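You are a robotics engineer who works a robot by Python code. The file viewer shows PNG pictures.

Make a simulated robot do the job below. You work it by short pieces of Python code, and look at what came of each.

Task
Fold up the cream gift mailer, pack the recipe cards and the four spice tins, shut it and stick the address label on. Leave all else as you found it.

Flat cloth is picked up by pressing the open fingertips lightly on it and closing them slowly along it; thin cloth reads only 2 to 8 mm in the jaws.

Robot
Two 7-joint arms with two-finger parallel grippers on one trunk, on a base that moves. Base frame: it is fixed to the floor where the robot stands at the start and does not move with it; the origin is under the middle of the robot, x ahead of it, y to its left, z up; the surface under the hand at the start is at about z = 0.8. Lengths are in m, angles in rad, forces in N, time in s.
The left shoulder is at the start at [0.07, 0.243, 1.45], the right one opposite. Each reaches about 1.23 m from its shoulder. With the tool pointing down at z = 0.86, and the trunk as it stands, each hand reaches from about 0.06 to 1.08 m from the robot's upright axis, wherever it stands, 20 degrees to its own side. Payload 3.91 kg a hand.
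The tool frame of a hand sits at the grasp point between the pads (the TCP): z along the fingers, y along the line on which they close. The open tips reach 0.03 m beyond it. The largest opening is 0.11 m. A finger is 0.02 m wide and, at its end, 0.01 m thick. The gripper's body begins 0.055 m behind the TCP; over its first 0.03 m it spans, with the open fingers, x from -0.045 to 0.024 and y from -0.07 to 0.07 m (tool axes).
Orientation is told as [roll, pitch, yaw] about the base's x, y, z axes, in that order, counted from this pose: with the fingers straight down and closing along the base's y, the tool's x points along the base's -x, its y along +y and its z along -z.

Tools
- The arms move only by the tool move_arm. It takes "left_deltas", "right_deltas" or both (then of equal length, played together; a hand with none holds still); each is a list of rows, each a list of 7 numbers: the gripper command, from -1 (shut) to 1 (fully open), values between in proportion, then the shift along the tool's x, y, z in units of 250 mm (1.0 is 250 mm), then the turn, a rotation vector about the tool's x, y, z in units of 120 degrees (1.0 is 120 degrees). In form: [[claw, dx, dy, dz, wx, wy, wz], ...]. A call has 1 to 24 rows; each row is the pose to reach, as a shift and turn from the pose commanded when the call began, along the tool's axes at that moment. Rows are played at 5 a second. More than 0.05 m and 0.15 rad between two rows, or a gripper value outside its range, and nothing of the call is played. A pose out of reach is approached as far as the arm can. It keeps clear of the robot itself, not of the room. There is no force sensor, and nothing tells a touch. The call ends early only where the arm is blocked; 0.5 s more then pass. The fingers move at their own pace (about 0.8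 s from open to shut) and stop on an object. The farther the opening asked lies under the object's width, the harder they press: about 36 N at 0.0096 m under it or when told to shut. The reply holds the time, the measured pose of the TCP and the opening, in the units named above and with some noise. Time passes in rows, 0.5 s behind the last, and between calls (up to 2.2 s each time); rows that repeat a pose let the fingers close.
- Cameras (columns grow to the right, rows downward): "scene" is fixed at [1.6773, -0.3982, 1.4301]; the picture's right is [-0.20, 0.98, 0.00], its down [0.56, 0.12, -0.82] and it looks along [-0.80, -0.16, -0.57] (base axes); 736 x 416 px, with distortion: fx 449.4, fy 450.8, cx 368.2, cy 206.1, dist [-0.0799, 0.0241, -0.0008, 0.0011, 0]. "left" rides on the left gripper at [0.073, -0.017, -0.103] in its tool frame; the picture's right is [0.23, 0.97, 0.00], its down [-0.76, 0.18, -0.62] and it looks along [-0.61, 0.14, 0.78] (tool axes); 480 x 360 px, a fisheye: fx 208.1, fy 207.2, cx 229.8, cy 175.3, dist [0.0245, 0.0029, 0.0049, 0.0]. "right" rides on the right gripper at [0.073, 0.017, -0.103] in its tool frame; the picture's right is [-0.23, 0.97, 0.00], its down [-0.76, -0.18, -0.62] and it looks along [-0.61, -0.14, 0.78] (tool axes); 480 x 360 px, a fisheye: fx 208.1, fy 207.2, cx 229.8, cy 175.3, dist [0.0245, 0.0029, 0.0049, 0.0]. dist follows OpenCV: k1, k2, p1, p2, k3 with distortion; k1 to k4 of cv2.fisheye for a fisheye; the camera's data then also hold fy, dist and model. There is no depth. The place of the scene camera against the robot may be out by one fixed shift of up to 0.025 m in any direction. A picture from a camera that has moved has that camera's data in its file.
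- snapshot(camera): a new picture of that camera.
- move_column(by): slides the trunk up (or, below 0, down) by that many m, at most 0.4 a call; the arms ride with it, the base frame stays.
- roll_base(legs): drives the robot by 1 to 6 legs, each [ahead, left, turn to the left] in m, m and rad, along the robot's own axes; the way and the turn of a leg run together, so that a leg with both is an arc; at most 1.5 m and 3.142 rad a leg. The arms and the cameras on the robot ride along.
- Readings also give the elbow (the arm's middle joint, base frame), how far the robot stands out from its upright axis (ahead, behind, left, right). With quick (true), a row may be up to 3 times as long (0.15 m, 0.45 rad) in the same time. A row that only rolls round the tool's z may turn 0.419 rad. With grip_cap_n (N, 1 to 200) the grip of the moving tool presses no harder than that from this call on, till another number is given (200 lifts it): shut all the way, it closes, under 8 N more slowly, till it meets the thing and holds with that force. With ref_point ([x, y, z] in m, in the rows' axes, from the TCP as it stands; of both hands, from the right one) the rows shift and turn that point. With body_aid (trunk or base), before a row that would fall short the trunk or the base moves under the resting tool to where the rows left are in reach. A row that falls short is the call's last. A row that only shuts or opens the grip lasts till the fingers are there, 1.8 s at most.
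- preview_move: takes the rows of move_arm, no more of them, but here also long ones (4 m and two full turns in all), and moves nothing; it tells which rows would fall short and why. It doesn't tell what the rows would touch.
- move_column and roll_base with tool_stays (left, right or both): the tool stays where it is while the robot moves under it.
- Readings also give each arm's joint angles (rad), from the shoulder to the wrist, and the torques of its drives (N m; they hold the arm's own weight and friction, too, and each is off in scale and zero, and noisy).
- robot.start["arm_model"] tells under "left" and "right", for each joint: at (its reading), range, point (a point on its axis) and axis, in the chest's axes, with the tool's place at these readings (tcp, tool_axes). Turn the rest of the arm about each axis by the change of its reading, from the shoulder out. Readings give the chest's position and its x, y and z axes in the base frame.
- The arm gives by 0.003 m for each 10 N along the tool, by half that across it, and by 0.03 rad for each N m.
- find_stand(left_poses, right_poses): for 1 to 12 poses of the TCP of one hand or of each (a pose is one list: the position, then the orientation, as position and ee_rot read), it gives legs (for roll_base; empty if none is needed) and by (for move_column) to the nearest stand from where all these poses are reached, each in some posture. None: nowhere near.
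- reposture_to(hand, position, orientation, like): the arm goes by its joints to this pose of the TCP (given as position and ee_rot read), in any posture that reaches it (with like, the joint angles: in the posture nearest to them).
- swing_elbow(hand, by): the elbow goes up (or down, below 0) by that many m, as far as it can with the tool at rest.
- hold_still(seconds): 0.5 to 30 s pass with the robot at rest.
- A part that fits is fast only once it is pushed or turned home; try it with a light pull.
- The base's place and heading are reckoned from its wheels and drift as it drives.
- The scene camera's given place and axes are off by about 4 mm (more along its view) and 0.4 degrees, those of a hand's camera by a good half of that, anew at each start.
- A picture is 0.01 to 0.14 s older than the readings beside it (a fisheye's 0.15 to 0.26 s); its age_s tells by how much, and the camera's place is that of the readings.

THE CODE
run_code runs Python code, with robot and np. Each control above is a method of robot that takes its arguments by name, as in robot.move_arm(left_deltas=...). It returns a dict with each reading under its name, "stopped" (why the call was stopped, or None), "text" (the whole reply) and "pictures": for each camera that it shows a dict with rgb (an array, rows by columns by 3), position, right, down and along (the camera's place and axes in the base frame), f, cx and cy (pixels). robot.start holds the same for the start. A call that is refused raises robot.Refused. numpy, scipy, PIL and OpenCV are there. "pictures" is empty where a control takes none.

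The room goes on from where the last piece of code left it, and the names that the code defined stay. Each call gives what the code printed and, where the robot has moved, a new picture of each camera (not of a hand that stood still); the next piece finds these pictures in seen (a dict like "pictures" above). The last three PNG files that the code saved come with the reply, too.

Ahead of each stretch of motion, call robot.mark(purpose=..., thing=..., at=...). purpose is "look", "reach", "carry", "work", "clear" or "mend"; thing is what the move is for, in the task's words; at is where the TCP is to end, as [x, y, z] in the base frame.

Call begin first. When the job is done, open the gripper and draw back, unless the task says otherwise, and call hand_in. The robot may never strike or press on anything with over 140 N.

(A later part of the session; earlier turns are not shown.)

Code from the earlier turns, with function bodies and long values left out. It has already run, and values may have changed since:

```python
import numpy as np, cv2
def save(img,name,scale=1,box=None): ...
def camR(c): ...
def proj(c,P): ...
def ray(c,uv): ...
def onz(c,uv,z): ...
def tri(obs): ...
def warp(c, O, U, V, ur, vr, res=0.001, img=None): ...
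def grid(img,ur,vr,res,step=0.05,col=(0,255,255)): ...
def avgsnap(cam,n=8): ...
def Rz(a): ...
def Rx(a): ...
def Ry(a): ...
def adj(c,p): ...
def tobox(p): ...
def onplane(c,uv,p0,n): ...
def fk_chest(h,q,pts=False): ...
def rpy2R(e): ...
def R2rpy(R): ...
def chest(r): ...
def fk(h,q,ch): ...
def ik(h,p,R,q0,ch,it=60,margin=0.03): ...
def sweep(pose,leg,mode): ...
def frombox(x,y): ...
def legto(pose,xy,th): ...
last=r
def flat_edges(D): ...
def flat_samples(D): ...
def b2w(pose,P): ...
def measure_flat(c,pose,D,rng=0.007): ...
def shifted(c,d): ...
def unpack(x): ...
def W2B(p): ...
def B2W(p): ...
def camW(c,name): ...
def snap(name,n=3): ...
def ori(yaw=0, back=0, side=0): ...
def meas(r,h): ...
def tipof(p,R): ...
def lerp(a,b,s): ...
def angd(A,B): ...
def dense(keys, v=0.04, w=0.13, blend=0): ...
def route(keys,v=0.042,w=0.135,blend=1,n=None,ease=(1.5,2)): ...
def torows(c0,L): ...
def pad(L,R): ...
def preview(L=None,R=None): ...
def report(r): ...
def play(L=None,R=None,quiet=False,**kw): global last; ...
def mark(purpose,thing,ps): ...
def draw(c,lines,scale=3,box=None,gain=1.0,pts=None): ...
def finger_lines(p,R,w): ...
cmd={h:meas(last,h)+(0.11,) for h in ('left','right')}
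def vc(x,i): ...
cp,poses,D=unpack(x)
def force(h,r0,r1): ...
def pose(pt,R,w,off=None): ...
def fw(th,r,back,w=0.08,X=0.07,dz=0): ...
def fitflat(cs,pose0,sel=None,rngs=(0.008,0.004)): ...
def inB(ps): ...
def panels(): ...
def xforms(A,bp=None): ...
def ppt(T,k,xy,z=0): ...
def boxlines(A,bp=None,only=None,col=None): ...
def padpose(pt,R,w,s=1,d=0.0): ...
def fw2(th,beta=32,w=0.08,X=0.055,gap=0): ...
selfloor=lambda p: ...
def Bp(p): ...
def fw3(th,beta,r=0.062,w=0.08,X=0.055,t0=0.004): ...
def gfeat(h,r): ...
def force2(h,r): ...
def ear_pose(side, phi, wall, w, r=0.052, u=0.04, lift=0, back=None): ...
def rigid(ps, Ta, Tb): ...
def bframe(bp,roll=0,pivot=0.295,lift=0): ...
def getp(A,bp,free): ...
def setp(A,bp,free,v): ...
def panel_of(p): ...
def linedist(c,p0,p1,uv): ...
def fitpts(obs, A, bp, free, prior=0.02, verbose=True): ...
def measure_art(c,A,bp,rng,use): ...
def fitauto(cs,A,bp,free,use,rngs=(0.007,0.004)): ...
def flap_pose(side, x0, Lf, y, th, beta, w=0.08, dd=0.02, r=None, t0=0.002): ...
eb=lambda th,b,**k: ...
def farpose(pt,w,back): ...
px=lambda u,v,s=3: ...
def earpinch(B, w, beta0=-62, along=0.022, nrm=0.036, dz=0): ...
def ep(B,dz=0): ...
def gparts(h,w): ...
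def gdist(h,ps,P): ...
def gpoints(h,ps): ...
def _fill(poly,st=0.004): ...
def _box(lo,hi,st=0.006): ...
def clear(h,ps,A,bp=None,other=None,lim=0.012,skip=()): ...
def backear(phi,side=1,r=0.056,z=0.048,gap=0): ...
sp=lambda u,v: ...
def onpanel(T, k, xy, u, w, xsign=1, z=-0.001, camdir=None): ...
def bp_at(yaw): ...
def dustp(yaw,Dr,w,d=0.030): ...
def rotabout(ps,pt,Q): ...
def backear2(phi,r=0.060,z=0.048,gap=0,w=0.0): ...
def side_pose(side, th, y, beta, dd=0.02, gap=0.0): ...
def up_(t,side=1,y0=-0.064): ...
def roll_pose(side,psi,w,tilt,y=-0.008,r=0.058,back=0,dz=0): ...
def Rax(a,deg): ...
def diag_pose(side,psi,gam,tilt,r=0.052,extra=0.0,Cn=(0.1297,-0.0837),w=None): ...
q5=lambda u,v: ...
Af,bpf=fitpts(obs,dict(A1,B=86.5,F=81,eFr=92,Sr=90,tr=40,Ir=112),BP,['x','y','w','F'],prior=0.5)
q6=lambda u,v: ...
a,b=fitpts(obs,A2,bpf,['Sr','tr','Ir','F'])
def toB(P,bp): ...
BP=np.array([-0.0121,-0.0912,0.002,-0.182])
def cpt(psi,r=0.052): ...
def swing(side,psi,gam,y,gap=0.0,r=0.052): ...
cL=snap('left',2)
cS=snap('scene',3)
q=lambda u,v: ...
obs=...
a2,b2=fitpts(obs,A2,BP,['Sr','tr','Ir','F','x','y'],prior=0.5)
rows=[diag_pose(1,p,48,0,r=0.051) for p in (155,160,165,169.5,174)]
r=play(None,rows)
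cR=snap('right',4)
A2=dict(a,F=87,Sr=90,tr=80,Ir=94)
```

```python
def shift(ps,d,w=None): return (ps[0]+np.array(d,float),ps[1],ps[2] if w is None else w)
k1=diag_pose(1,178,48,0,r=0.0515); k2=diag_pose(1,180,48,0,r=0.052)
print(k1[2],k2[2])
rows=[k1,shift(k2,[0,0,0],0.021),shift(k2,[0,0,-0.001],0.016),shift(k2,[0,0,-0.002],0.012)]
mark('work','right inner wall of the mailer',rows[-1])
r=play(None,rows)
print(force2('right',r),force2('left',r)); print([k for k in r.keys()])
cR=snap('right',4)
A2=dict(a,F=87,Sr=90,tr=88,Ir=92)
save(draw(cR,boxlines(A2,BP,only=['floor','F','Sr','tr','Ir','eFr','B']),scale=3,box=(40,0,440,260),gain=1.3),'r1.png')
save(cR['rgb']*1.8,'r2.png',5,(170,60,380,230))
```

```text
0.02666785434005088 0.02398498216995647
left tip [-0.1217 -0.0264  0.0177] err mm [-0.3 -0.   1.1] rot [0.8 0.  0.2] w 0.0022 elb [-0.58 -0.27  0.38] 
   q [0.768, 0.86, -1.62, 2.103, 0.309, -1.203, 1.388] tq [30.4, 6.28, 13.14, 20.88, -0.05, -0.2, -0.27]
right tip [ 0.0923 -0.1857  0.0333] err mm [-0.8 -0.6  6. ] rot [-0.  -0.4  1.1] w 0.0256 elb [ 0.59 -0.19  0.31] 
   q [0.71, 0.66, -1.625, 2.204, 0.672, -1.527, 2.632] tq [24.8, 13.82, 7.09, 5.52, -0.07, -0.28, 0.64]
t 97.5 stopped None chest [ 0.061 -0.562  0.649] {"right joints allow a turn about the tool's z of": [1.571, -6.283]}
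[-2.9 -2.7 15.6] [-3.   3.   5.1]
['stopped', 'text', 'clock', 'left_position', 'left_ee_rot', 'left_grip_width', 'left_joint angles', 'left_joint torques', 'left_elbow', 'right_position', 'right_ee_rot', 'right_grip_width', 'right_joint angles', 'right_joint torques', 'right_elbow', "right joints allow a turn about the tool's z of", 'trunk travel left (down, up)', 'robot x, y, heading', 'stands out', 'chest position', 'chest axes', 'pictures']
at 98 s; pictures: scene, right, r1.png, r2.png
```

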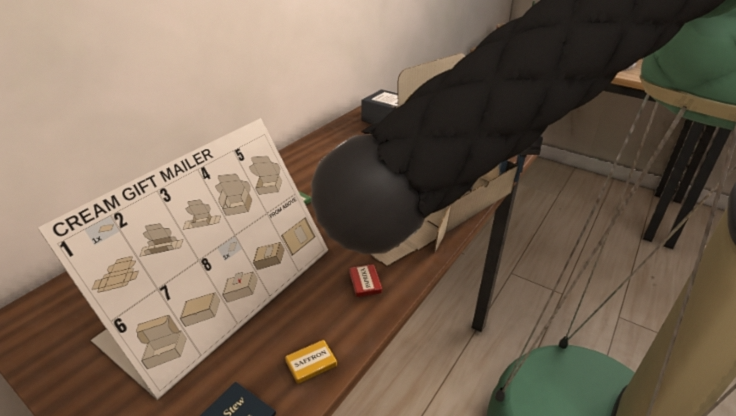

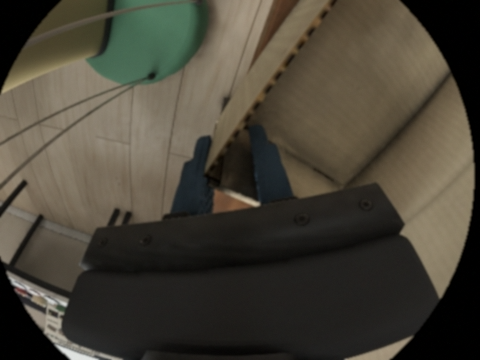

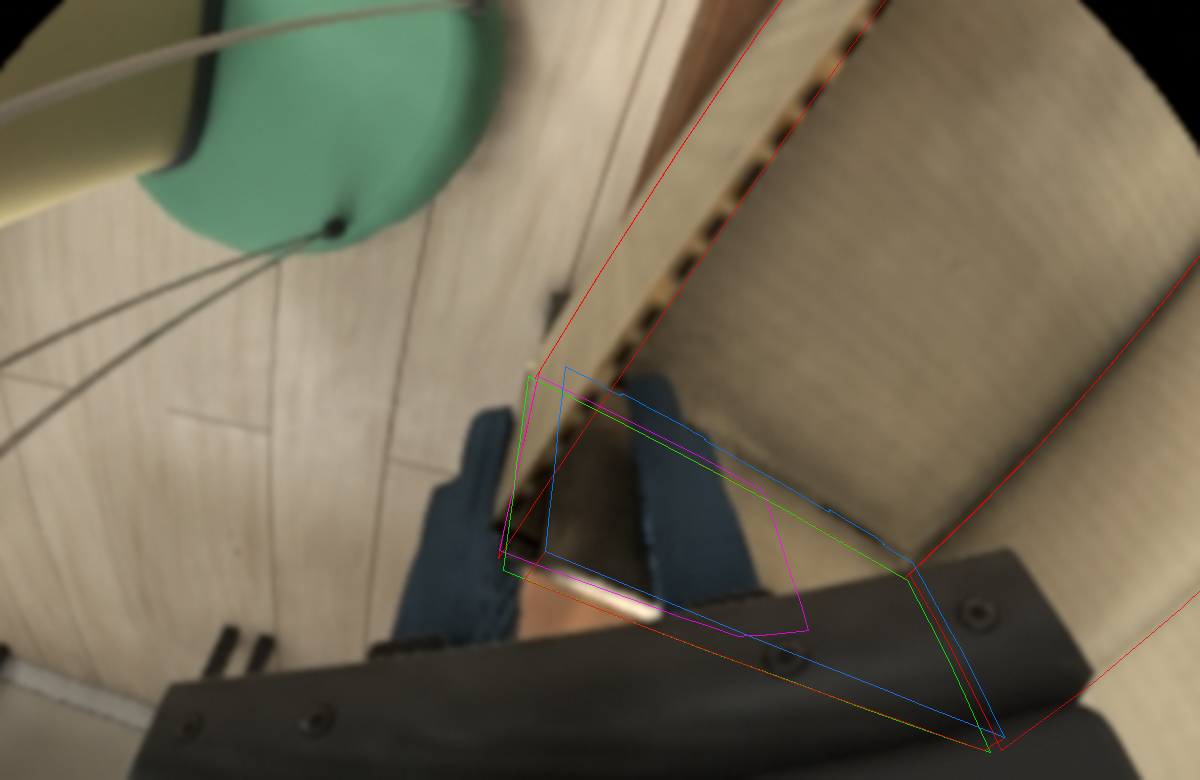

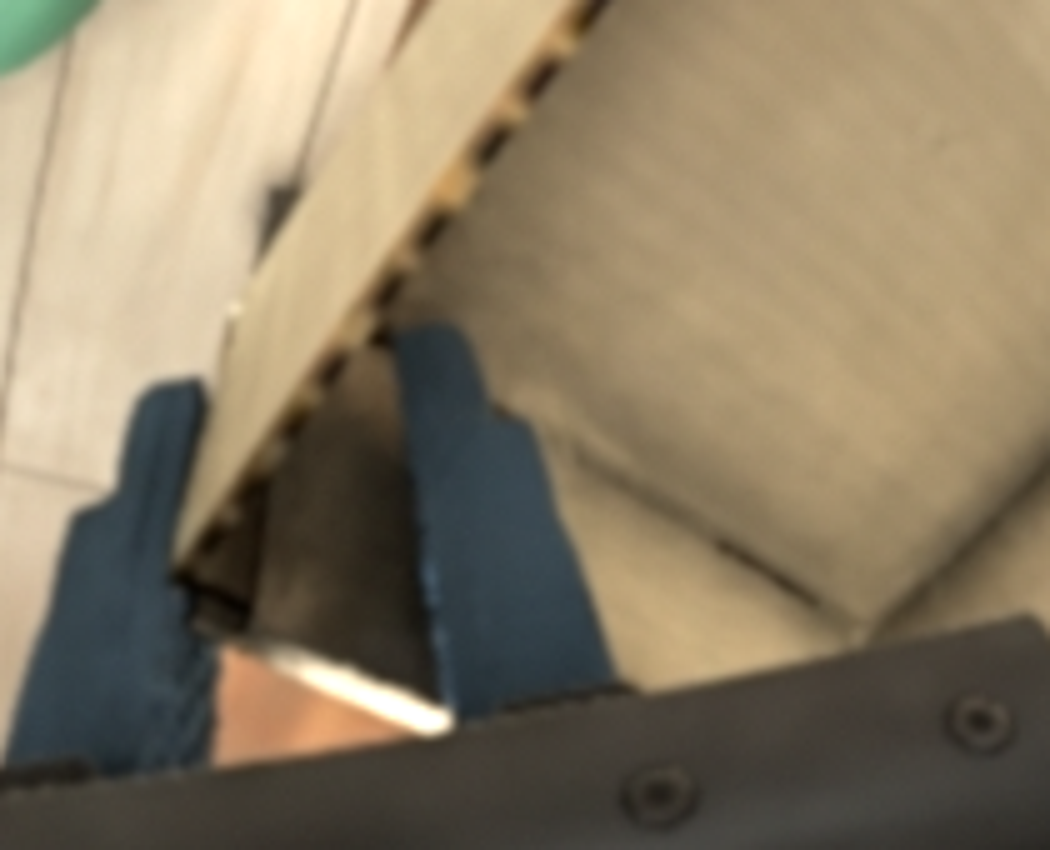

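```python
def wallgrip(side,y,z,w,back=0,gam=0,x=0.1243):
    return inB(pose([side*x,y,z],Rz(-side*np.radians(gam))@ori(0,back,0),w))
def wg(gam,play_=0.003):  # opening that clears the double wall at a yaw
    g_=np.radians(gam); return (0.0105+2*play_+0.02*np.sin(g_))/np.cos(g_)-0.003
A3=dict(Af,F=87,B=87,Sr=90,tr=88,Ir=92,eFr=90,eBr=90)
rows=[wallgrip(1,-0.073,0.031,0.036,0,47,x=0.1205),wallgrip(1,-0.070,0.032,wg(42),1,42,x=0.1232),wallgrip(1,-0.060,0.032,wg(35),4,35,x=0.1238),wallgrip(1,-0.045,0.031,wg(27),7,27),wallgrip(1,-0.026,0.029,wg(19),10,19),
      wallgrip(1,-0.005,0.026,wg(11),13,11),wallgrip(1,0.016,0.022,wg(4),16,4),wallgrip(1,0.031,0.018,wg(0),18,0),wallgrip(1,0.036,0.013,0.010,18),wallgrip(1,0.036,0.008,0.006,18),wallgrip(1,0.036,0.004,0.0,18)]
print(toB(tipof(*cmd['right'][:2]),BP),cmd['right'][2])
pv=cmd['right']
for k in rows:
    print(round(k[2],4),round(angd(pv[1],k[1]),3),clear('right',k,A3,BP,cmd['left'])); pv=k
preview(None,rows)
```

```text
[[ 0.1203 -0.0733  0.0253]] 0.012
0.036 0.017 ['F/fin- 7', 'eFr/fin- 7', 'Sr/fin- 6', 'tr/fin+ 5', 'Ir/fin+ 5']
0.0372 0.089 ['F/fin- 8', 'eFr/fin- 8', 'Sr/tip- 7', 'tr/fin+ 5', 'Ir/tip+ 5']
0.0311 0.133 ['F/fin- 7', 'eFr/fin- 5', 'Sr/fin- 2', 'tr/fin- 2', 'Ir/tip+ 4']
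0.0257 0.149 ['eFr/fin- 4', 'Sr/fin- 1', 'tr/fin- 2', 'Ir/tip+ 4']
0.0213 0.149 ['eFr/fin- 4', 'Sr/fin- 1', 'tr/fin- 1', 'Ir/tip+ 4']
0.0177 0.149 ['eFr/fin- 5', 'eBr/tip+ 9', 'Sr/fin- 2', 'tr/fin- 2', 'Ir/tip+ 4']
0.0149 0.133 ['eFr/fin- 6', 'eBr/tip- 7', 'Sr/fin- 3', 'tr/fin- 3', 'Ir/tip+ 3']
0.0135 0.078 ['eBr/fin- 7', 'Sr/fin- 4', 'tr/fin+ 3', 'Ir/tip+ 3']
0.01 0.0 ['floor/tip+ 8', 'eBr/fin- 5', 'Sr/fin- 2', 'tr/fin+ 2', 'Ir/tip+ 2', 'table 10']
0.006 0.0 ['floor/tip+ 3', 'eFr/rail 8', 'eBr/fin- 3', 'Sr/rail -2', 'tr/rail -2', 'Ir/rail -2', 'table 5']
0.0 0.0 ['floor/tip+ -1', 'F/cam 11', 'eFr/rail 4', 'eBr/fin- 0', 'Sr/rail -5', 'tr/rail -5', 'Ir/rail -5', 'table 1']
every row is in reach
at 98 s; pictures: scene
```

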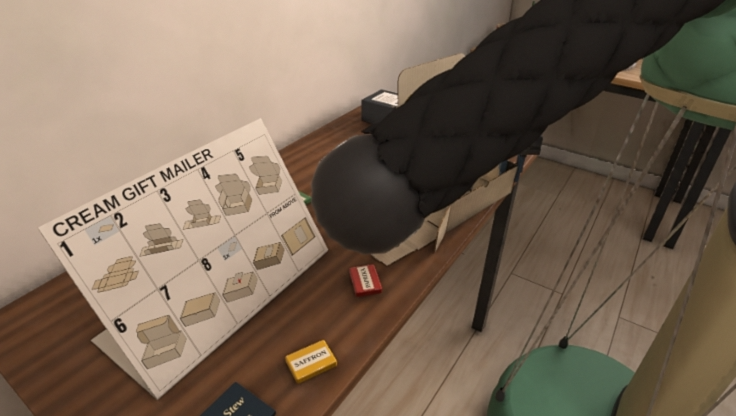

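```python
rows=[shift(cmd['right'],[0,0,0],0.037),wallgrip(1,-0.071,0.029,0.037,1,43,x=0.1228),wallgrip(1,-0.061,0.031,wg(36,0.0035),3.5,36,x=0.1234),wallgrip(1,-0.046,0.031,wg(28.5,0.0035),6.5,28.5,x=0.124),wallgrip(1,-0.027,0.029,wg(21,0.0035),9.5,21,x=0.124),
      wallgrip(1,-0.006,0.026,wg(13.5,0.0035),12.5,13.5,x=0.124),wallgrip(1,0.015,0.022,0.0165,15.5,6,x=0.124),wallgrip(1,0.033,0.018,0.0165,18,0,x=0.124)]
pv=cmd['right']
for k in rows: print(round(k[2],4),round(angd(pv[1],k[1]),3)); pv=k
mark('work','right inner wall of the mailer',rows[-1])
r=play(None,rows)
print(force2('right',r),force2('left',r)); print([k for k in r.keys()][15:])
cR=snap('right',4)
save(draw(cR,boxlines(A3,BP,only=['floor','F','Sr','tr','Ir','eFr','B']),scale=3,box=(40,0,440,260),gain=1.3),'r1.png')
save(cR['rgb']*1.6,'r2.png',5,(130,0,340,220))
```

```text
0.037 0.0
0.037 0.089
0.0332 0.13
0.0278 0.141
0.0234 0.141
0.0198 0.141
0.0165 0.141
0.0165 0.113
left tip [-0.134  -0.0224  0.0177] err mm [-10.4   4.    1. ] rot [0.9 3.4 3.3] w 0.0095 elb [-0.58 -0.27  0.37] 
   q [0.77, 0.852, -1.618, 2.093, 0.305, -1.278, 1.408] tq [24.86, -16.28, 10.0, 42.19, 3.14, 5.23, -0.94]
right tip [ 0.1223 -0.085   0.0271] err mm [ 6.2 -3.6  9.2] rot [-0.4 -0.5 -0. ] w 0.0223 elb [ 0.59 -0.11  0.39] 
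   q [0.963, 0.656, -1.876, 2.145, 0.475, -1.445, 1.951] tq [36.4, -8.29, 16.8, 3.44, -2.73, 5.54, 0.14]
t 99.8 stopped None chest [ 0.061 -0.561  0.65 ] {"right joints allow a turn about the tool's z of": [2.443, -5.585]}
[ 27.2 -17.1  24. ] [-30.2  22.1  -8.4]
["right joints allow a turn about the tool's z of", 'trunk travel left (down, up)', 'robot x, y, heading', 'stands out', 'chest position', 'chest axes', 'pictures']
at 100 s; pictures: scene, right, left, r1.png, r2.png
```

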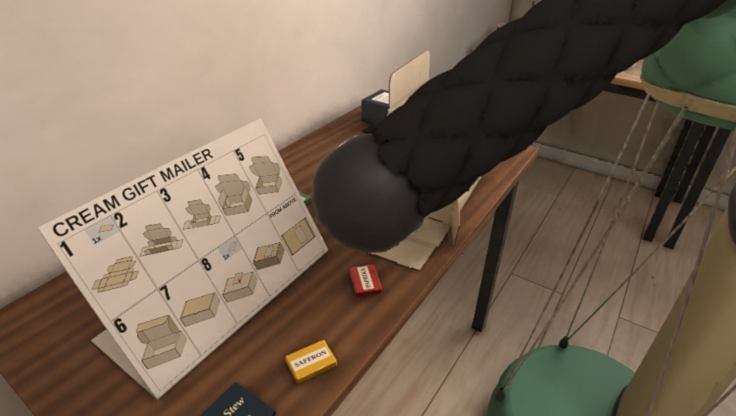

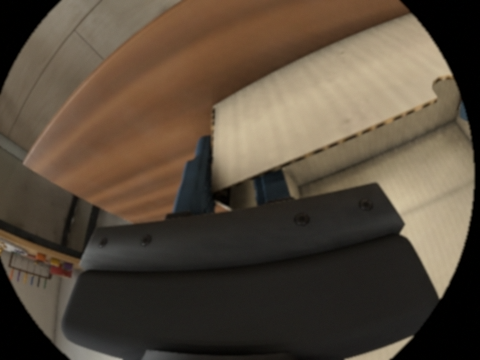

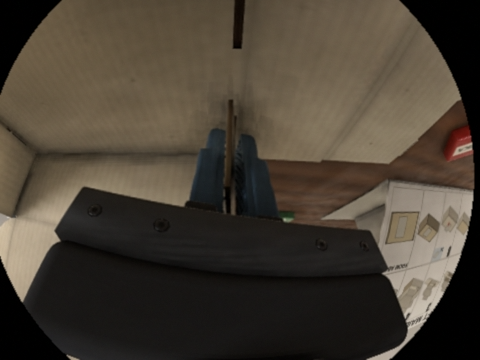

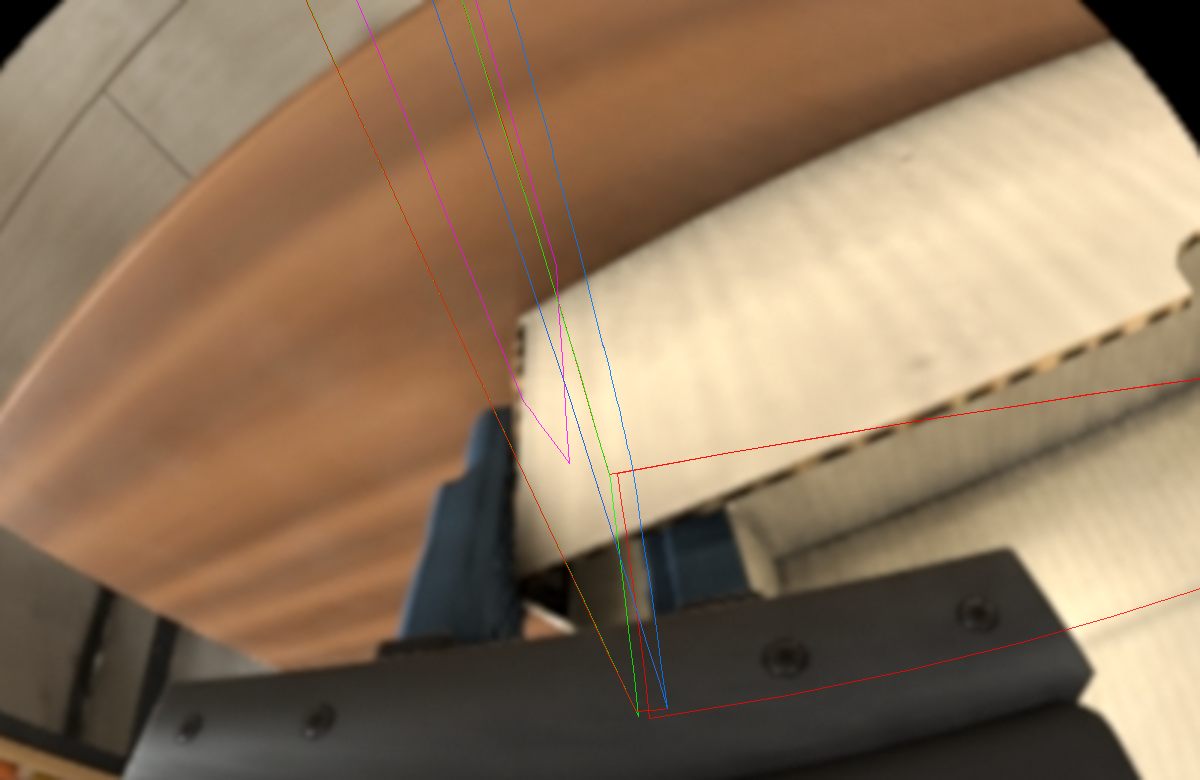

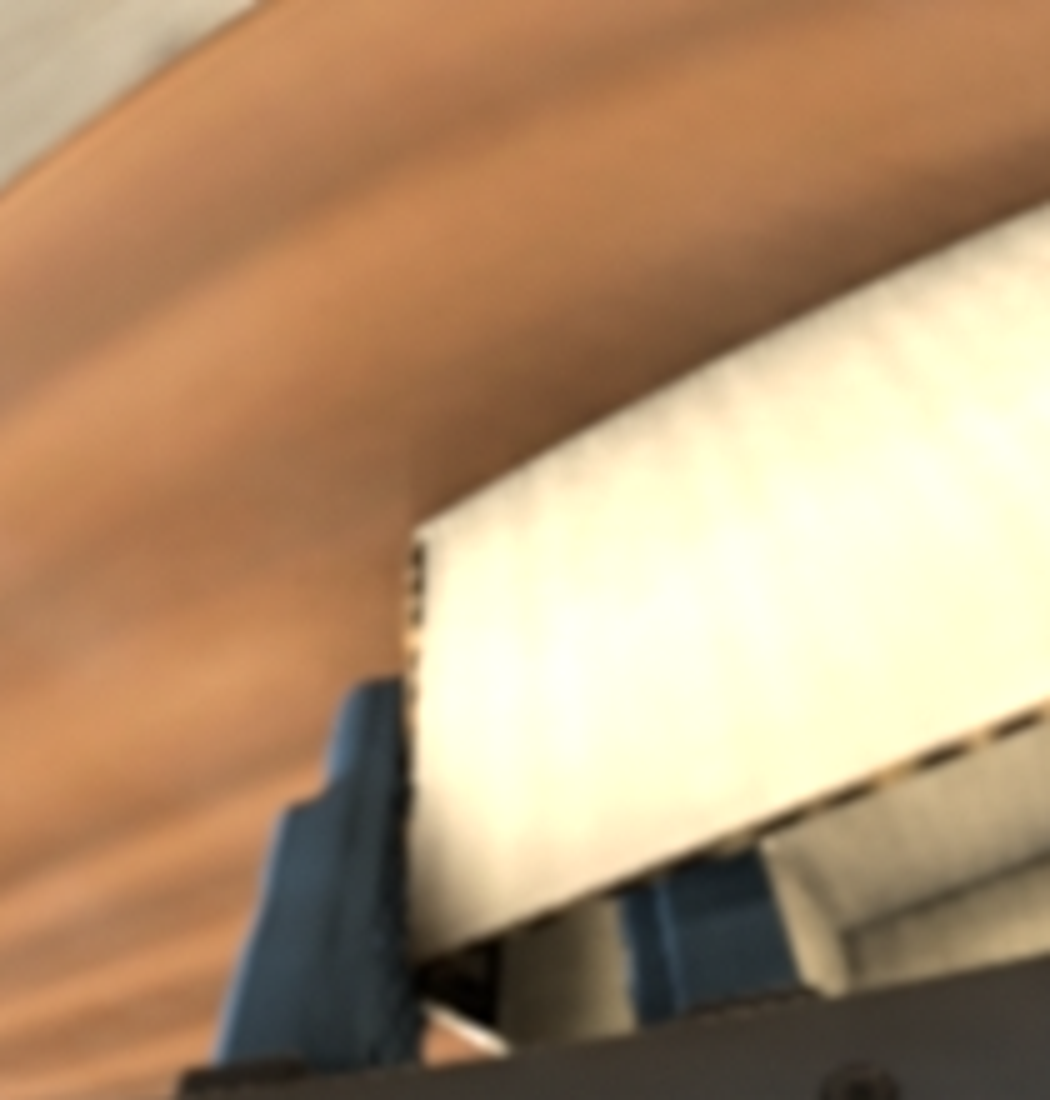

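```python
cR=snap('right',4); cL=snap('left',4); cS=snap('scene',3)
save(cL['rgb']*1.3,'l0.png',3)
save(cR['rgb']*1.2,'r0.png',3)
save(cS['rgb']*1.1,'s0.png',5,(330,40,560,290))
```

```text
at 100 s; pictures: l0.png, r0.png, s0.png
```

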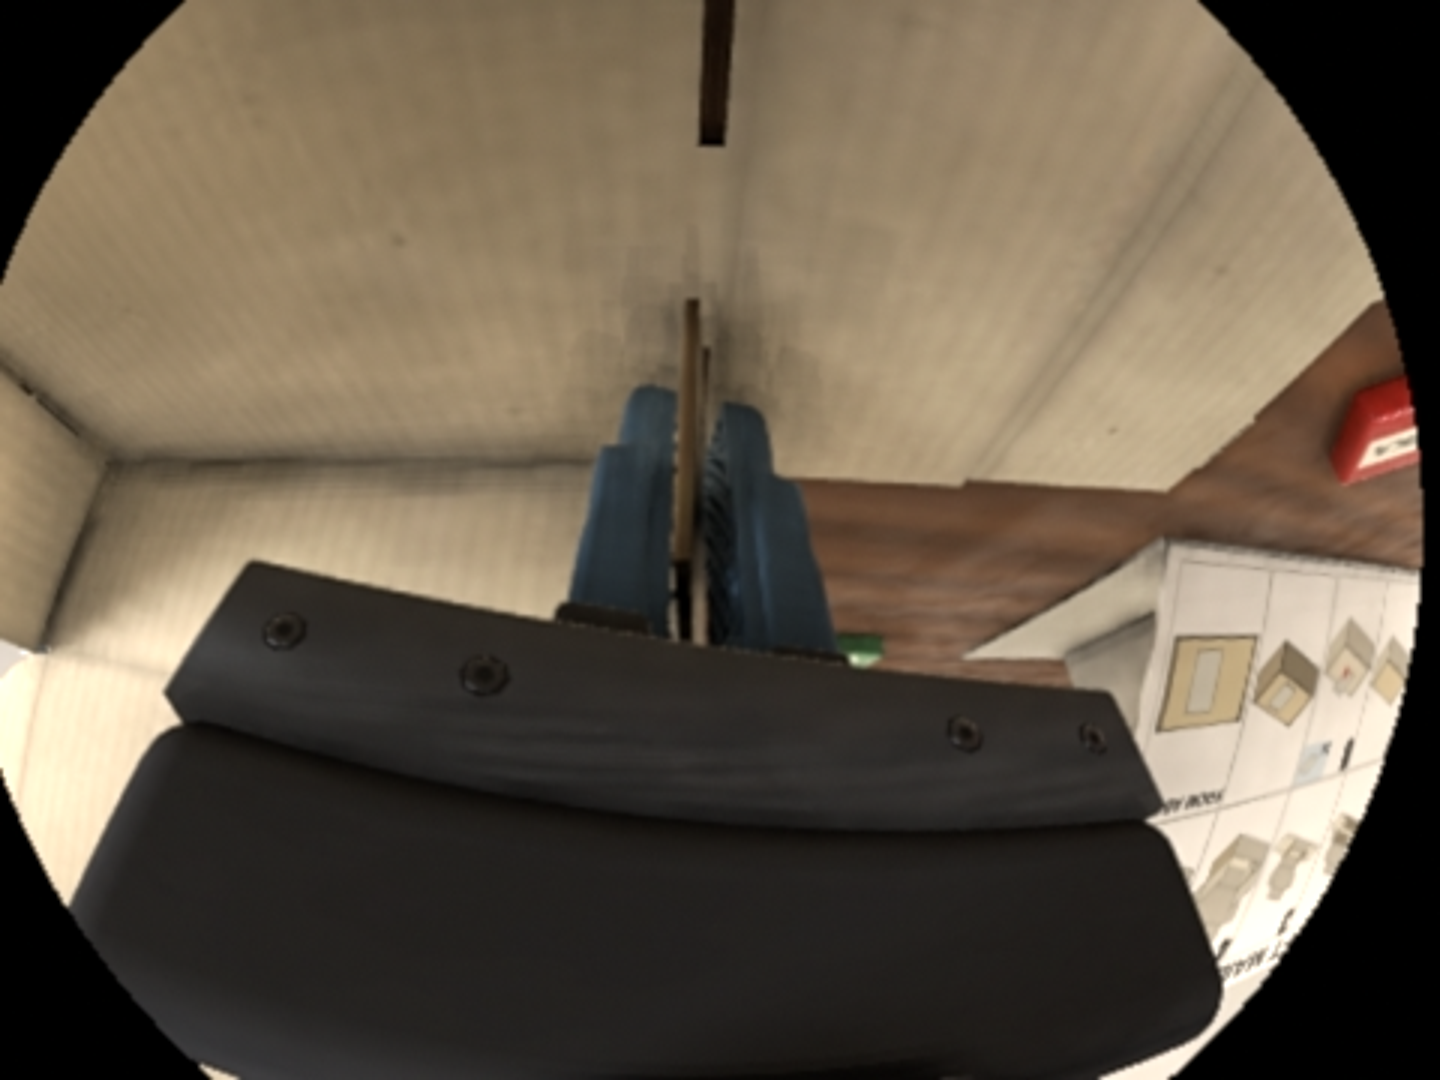

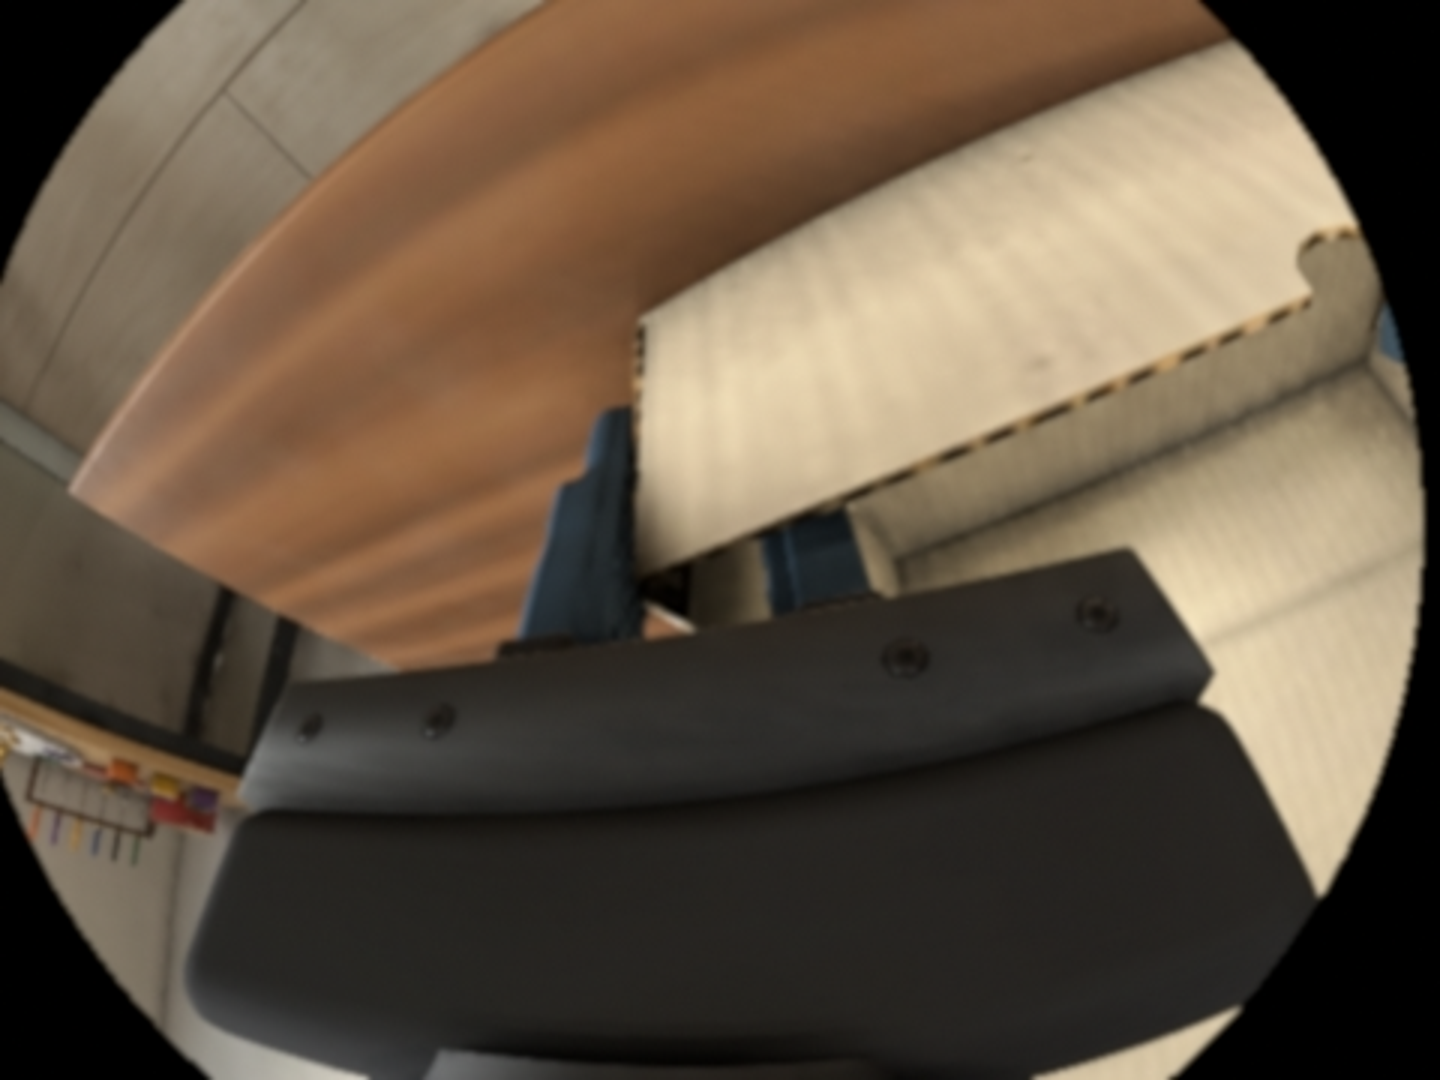

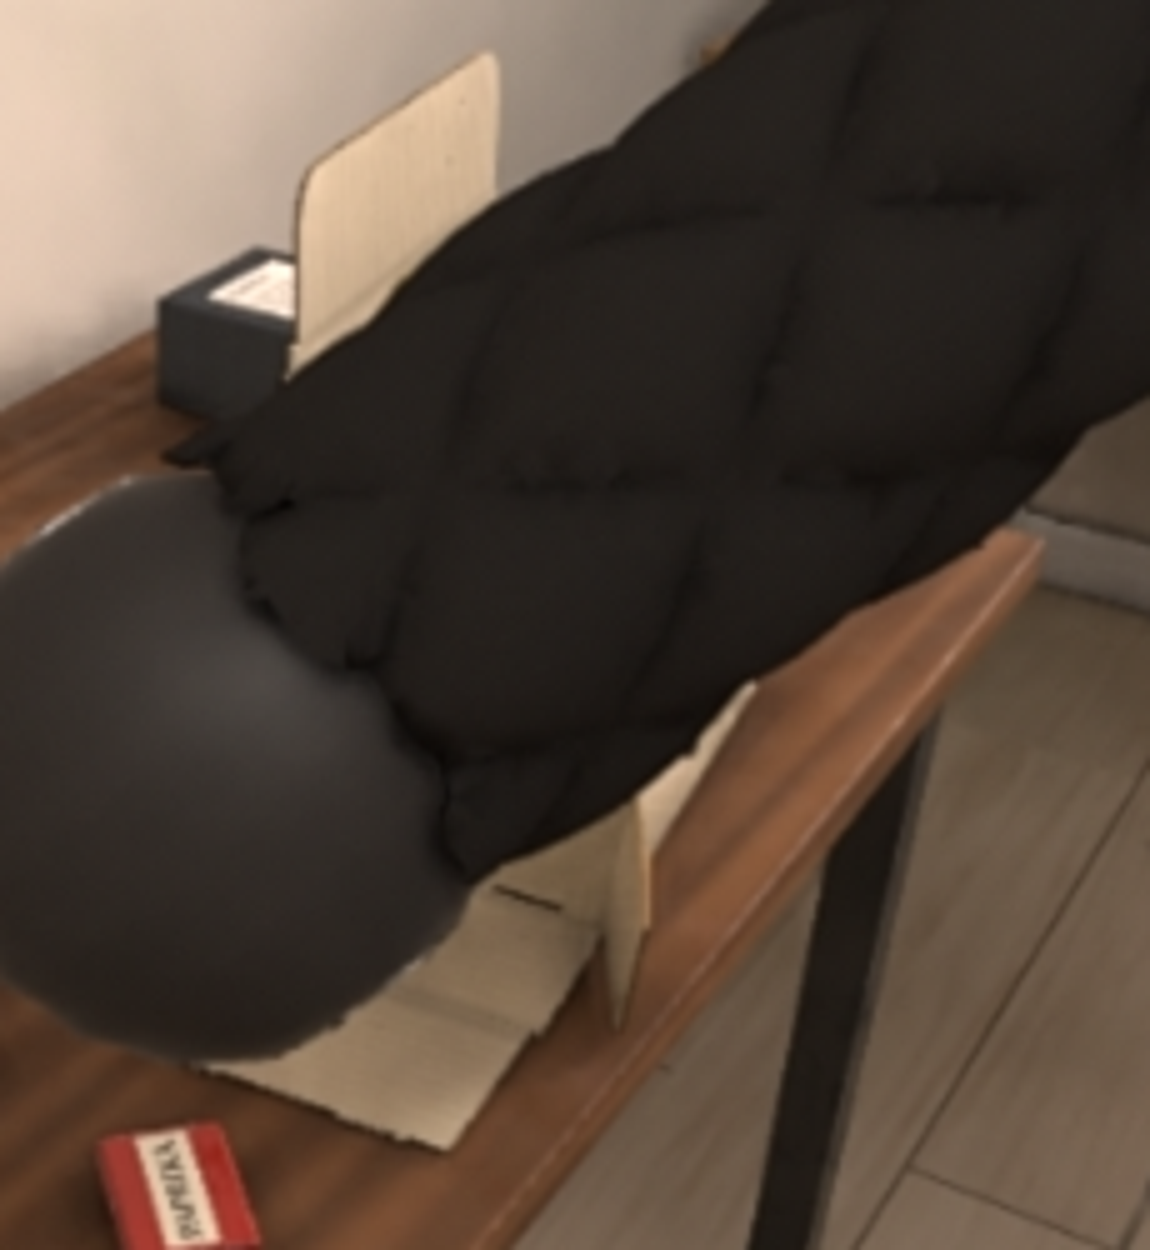

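```python
obs=[(cL,'floor',(-D['slx'],-0.026),px(712,145)),(cL,'Il',(-D['si'],0.076),px(1168,491)),(cL,'Sl',(-D['so'],0.0832),px(966,487)),(cL,'floor',(0.119,0.080),px(108,460)),
 (cR,'F',(D['wx'],-D['fy']),px(640,318)),(cR,'F',(D['wx'],-D['fw']),px(640,578)),(cR,'F',(0.01,-D['fw']),px(1308,298)),(cR,'floor',(0.119,0.080),px(900,562)),(cR,'B',(-0.124,0.082),px(1368,362)),
 (cR,'F',((0,-D['fy']),(D['wx'],-D['fy'])),px(1225,40)),(cR,'B',((0,D['bw']),(0.1,D['bw'])),px(1300,598)),(cL,'B',(0.119,D['bw']),px(45,650))]
a3,b3=fitpts(obs,dict(A3),np.array([0.0,-0.04,0.002,0.25]),['x','y','w','F','B'])
a4,b4=fitpts(obs,dict(A3),np.array([0.0,-0.04,0.002,0.25]),['x','y','z','w','F','B','rx','ry'])
save(draw(cR,boxlines(a3,b3),scale=3,gain=1.2),'r1.png'); save(draw(cL,boxlines(a3,b3),scale=3,gain=1.2),'l1.png')
for h in ('left','right'):
    p,R=meas(last,h); print(h,'tip in box',toB(tipof(p,R),b3),'cmd',toB(tipof(*cmd[h][:2]),b3), clear(h,(p,R,last[h+'_grip_width']),a3,b3))
```

```text
res [ 1.2 -0.4  1.4 -0.5 -1.3 -0.7  2.7  0.4  0.1 -0.6 -9.9  4.8 13.8  0.4 -8.2  1.5 -0.2  3.6  3.9  4.2  0.1 -1.7] [-0.0109 -0.0444  0.002   0.1641] {'F': 83.4, 'eFr': 90, 'eFl': -30, 'eBl': 95, 'B': 91.8, 'eBr': 90, 'Dr': 0, 'ry': 0, 'rx': 0, 'lid': 0.8, 'Sr': 90, 'tr': 88, 'Ir': 92}
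res [ 0.5 -2.2  0.9 -1.2 -1.5 -0.6  4.   2.2  1.7 -2.9 -1.  -0.6  0.3  1.4 -7.2  2.9 -0.5  4.1  1.7  4.1  0.1 -1. ] [-0.0111 -0.0421 -0.0015  0.1695] {'F': 89.2, 'eFr': 90, 'eFl': -30, 'eBl': 95, 'B': 91.3, 'eBr': 90, 'Dr': 0, 'ry': -0.3, 'rx': 2.7, 'lid': 0.8, 'Sr': 90, 'tr': 88, 'Ir': 92}
left tip in box [[-0.1178  0.0419  0.0157]] cmd [[-0.106   0.0354  0.0145]] ['floor/tip- 10', 'F/cam 8', 'eFl/cam 8', 'eBl/tip+ -0']
right tip in box [[ 0.1248 -0.0618  0.0251]] cmd [[ 0.1191 -0.057   0.016 ]] ['F/fin- 2', 'eFr/fin- 2', 'Sr/fin- 1', 'tr/fin- 3', 'Ir/tip+ 4']
at 100 s; pictures: r1.png, l1.png
```

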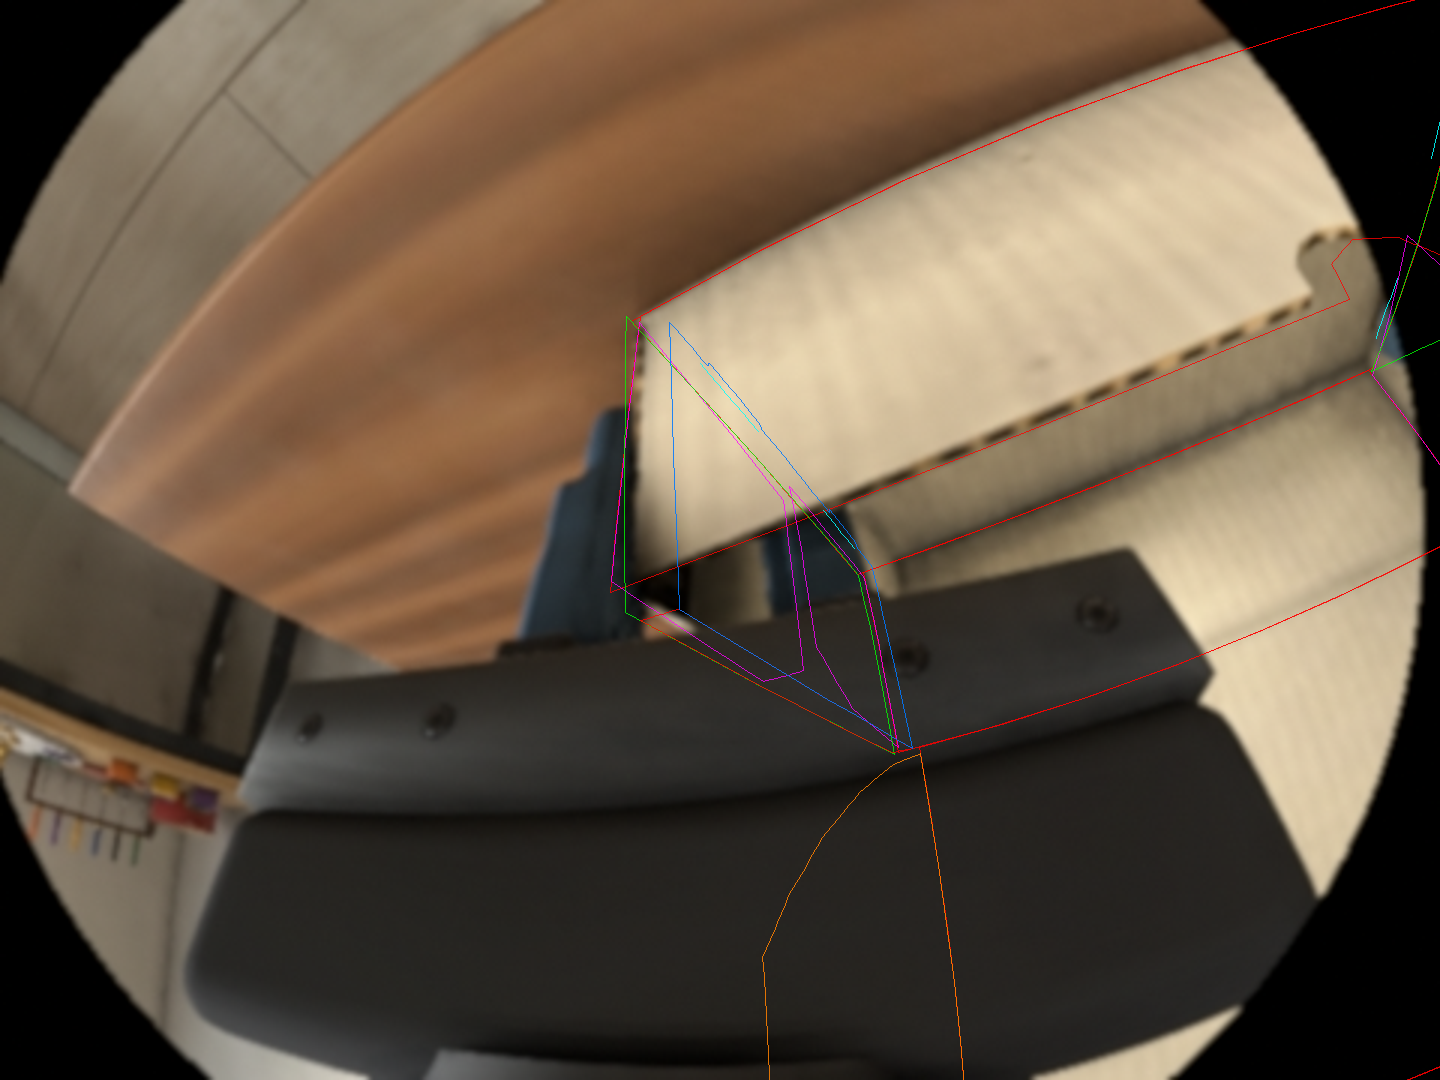

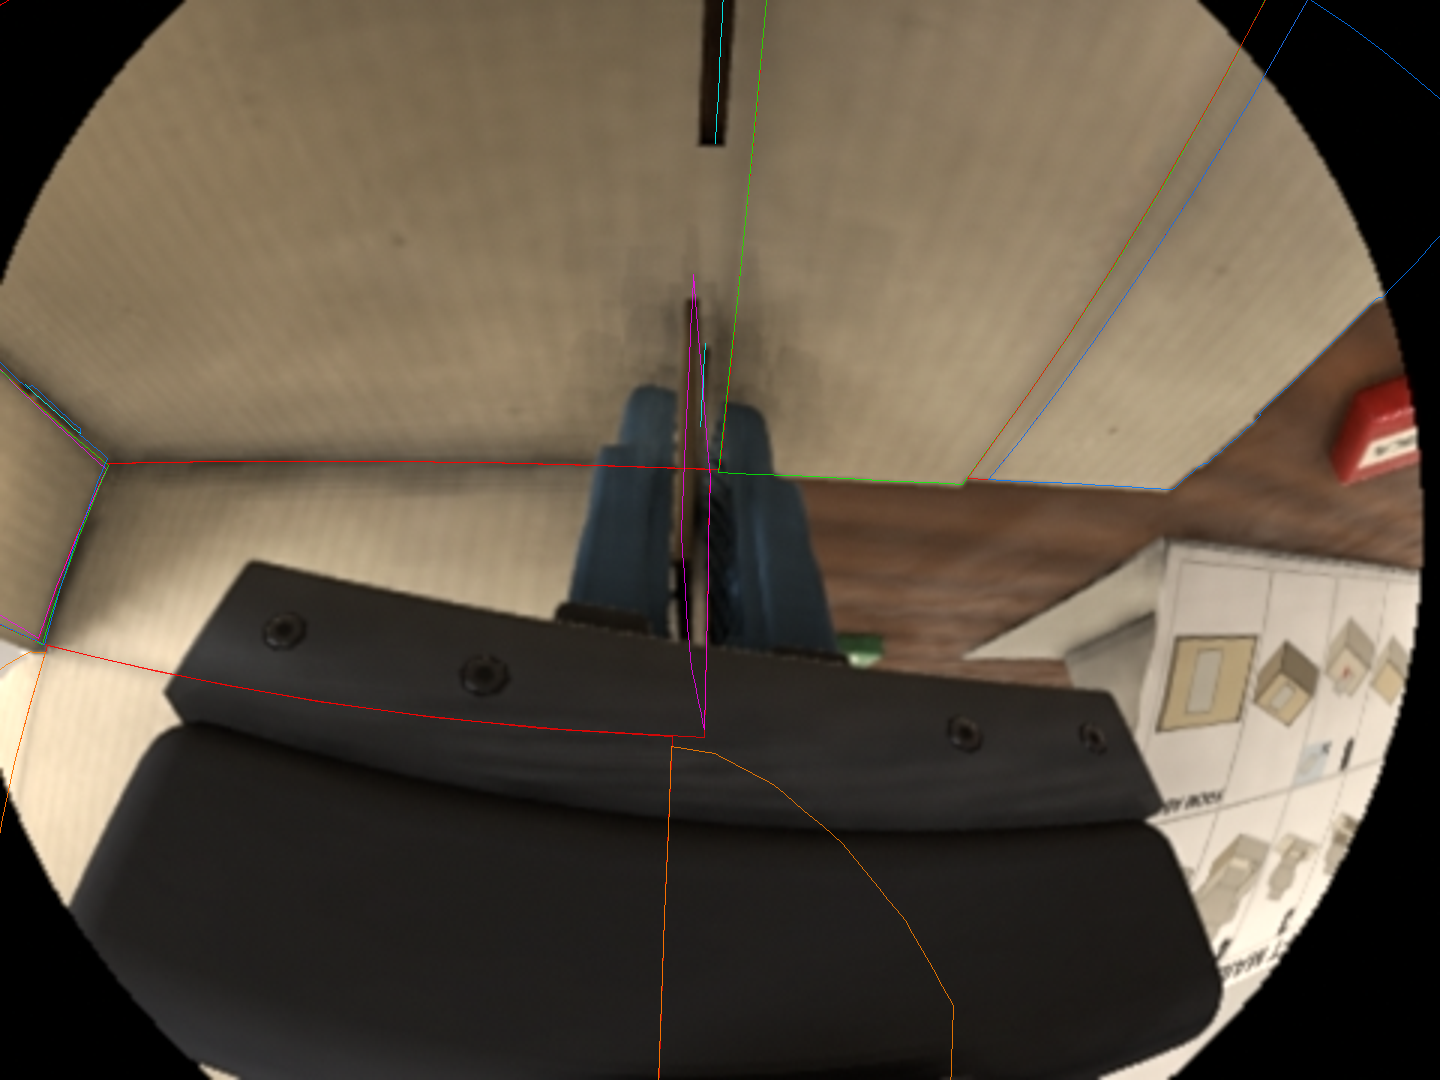

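```python
BP=np.array([-0.011,-0.0435,0.002,0.166])
pl,Rl=meas(last,'left'); pr,Rr=meas(last,'right')
Lk=(pl+np.array([-0.002,0.0007,-0.001]),Rl,0.0); Rk=(pr+np.array([0.001,-0.0005,0.0]),cmd['right'][1],0.040)
L=[lerp(cmd['left'],Lk,0.6),Lk,Lk]; R=[shift(lerp(cmd['right'],Rk,0.6),[0,0,0],0.04),Rk,Rk]
mark('mend','the mailer (ease the hands off each other)',Rk)
r=play(L[:2],R[:2])
print(force2('right',r),force2('left',r))
cR=snap('right',4); cL=snap('left',4)
save(draw(cR,boxlines(dict(A3,F=86,B=90),BP),scale=4,box=(120,60,400,260),gain=1.2),'r1.png'); save(draw(cL,boxlines(dict(A3,F=86,B=90),BP),scale=3,gain=1.2),'l1.png')
save(cL['rgb']*1.5,'l2.png',8,(0,80,90,240))
```

```text
left tip [-0.1356 -0.0224  0.017 ] err mm [-0.5 -1.1  0.2] rot [ 0.6 -2.2  0.3] w 0.0027 elb [-0.58 -0.27  0.37] 
   q [0.756, 0.867, -1.606, 2.101, 0.288, -1.241, 1.428] tq [34.64, 7.57, 15.39, 17.95, 0.43, -1.07, -0.88]
right tip [ 0.1249 -0.0846  0.0281] err mm [1.5 0.6 0.9] rot [ 0.1 -0.5 -0.1] w 0.0402 elb [ 0.59 -0.11  0.38] 
   q [0.962, 0.661, -1.874, 2.152, 0.466, -1.449, 1.953] tq [33.23, 6.21, 10.88, 11.95, 0.04, 0.19, -0.01]
t 100.8 stopped None chest [ 0.06  -0.56   0.649] {"left joints allow a turn about the tool's z of": [5.061, -2.967], "right joints allow a turn about the tool's z of": [2.443, -5.411]}
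[0.7 0.7 0.1] [-0.3 -0.5  5.2]
at 101 s; pictures: scene, right, left, r1.png, l1.png, l2.png
```

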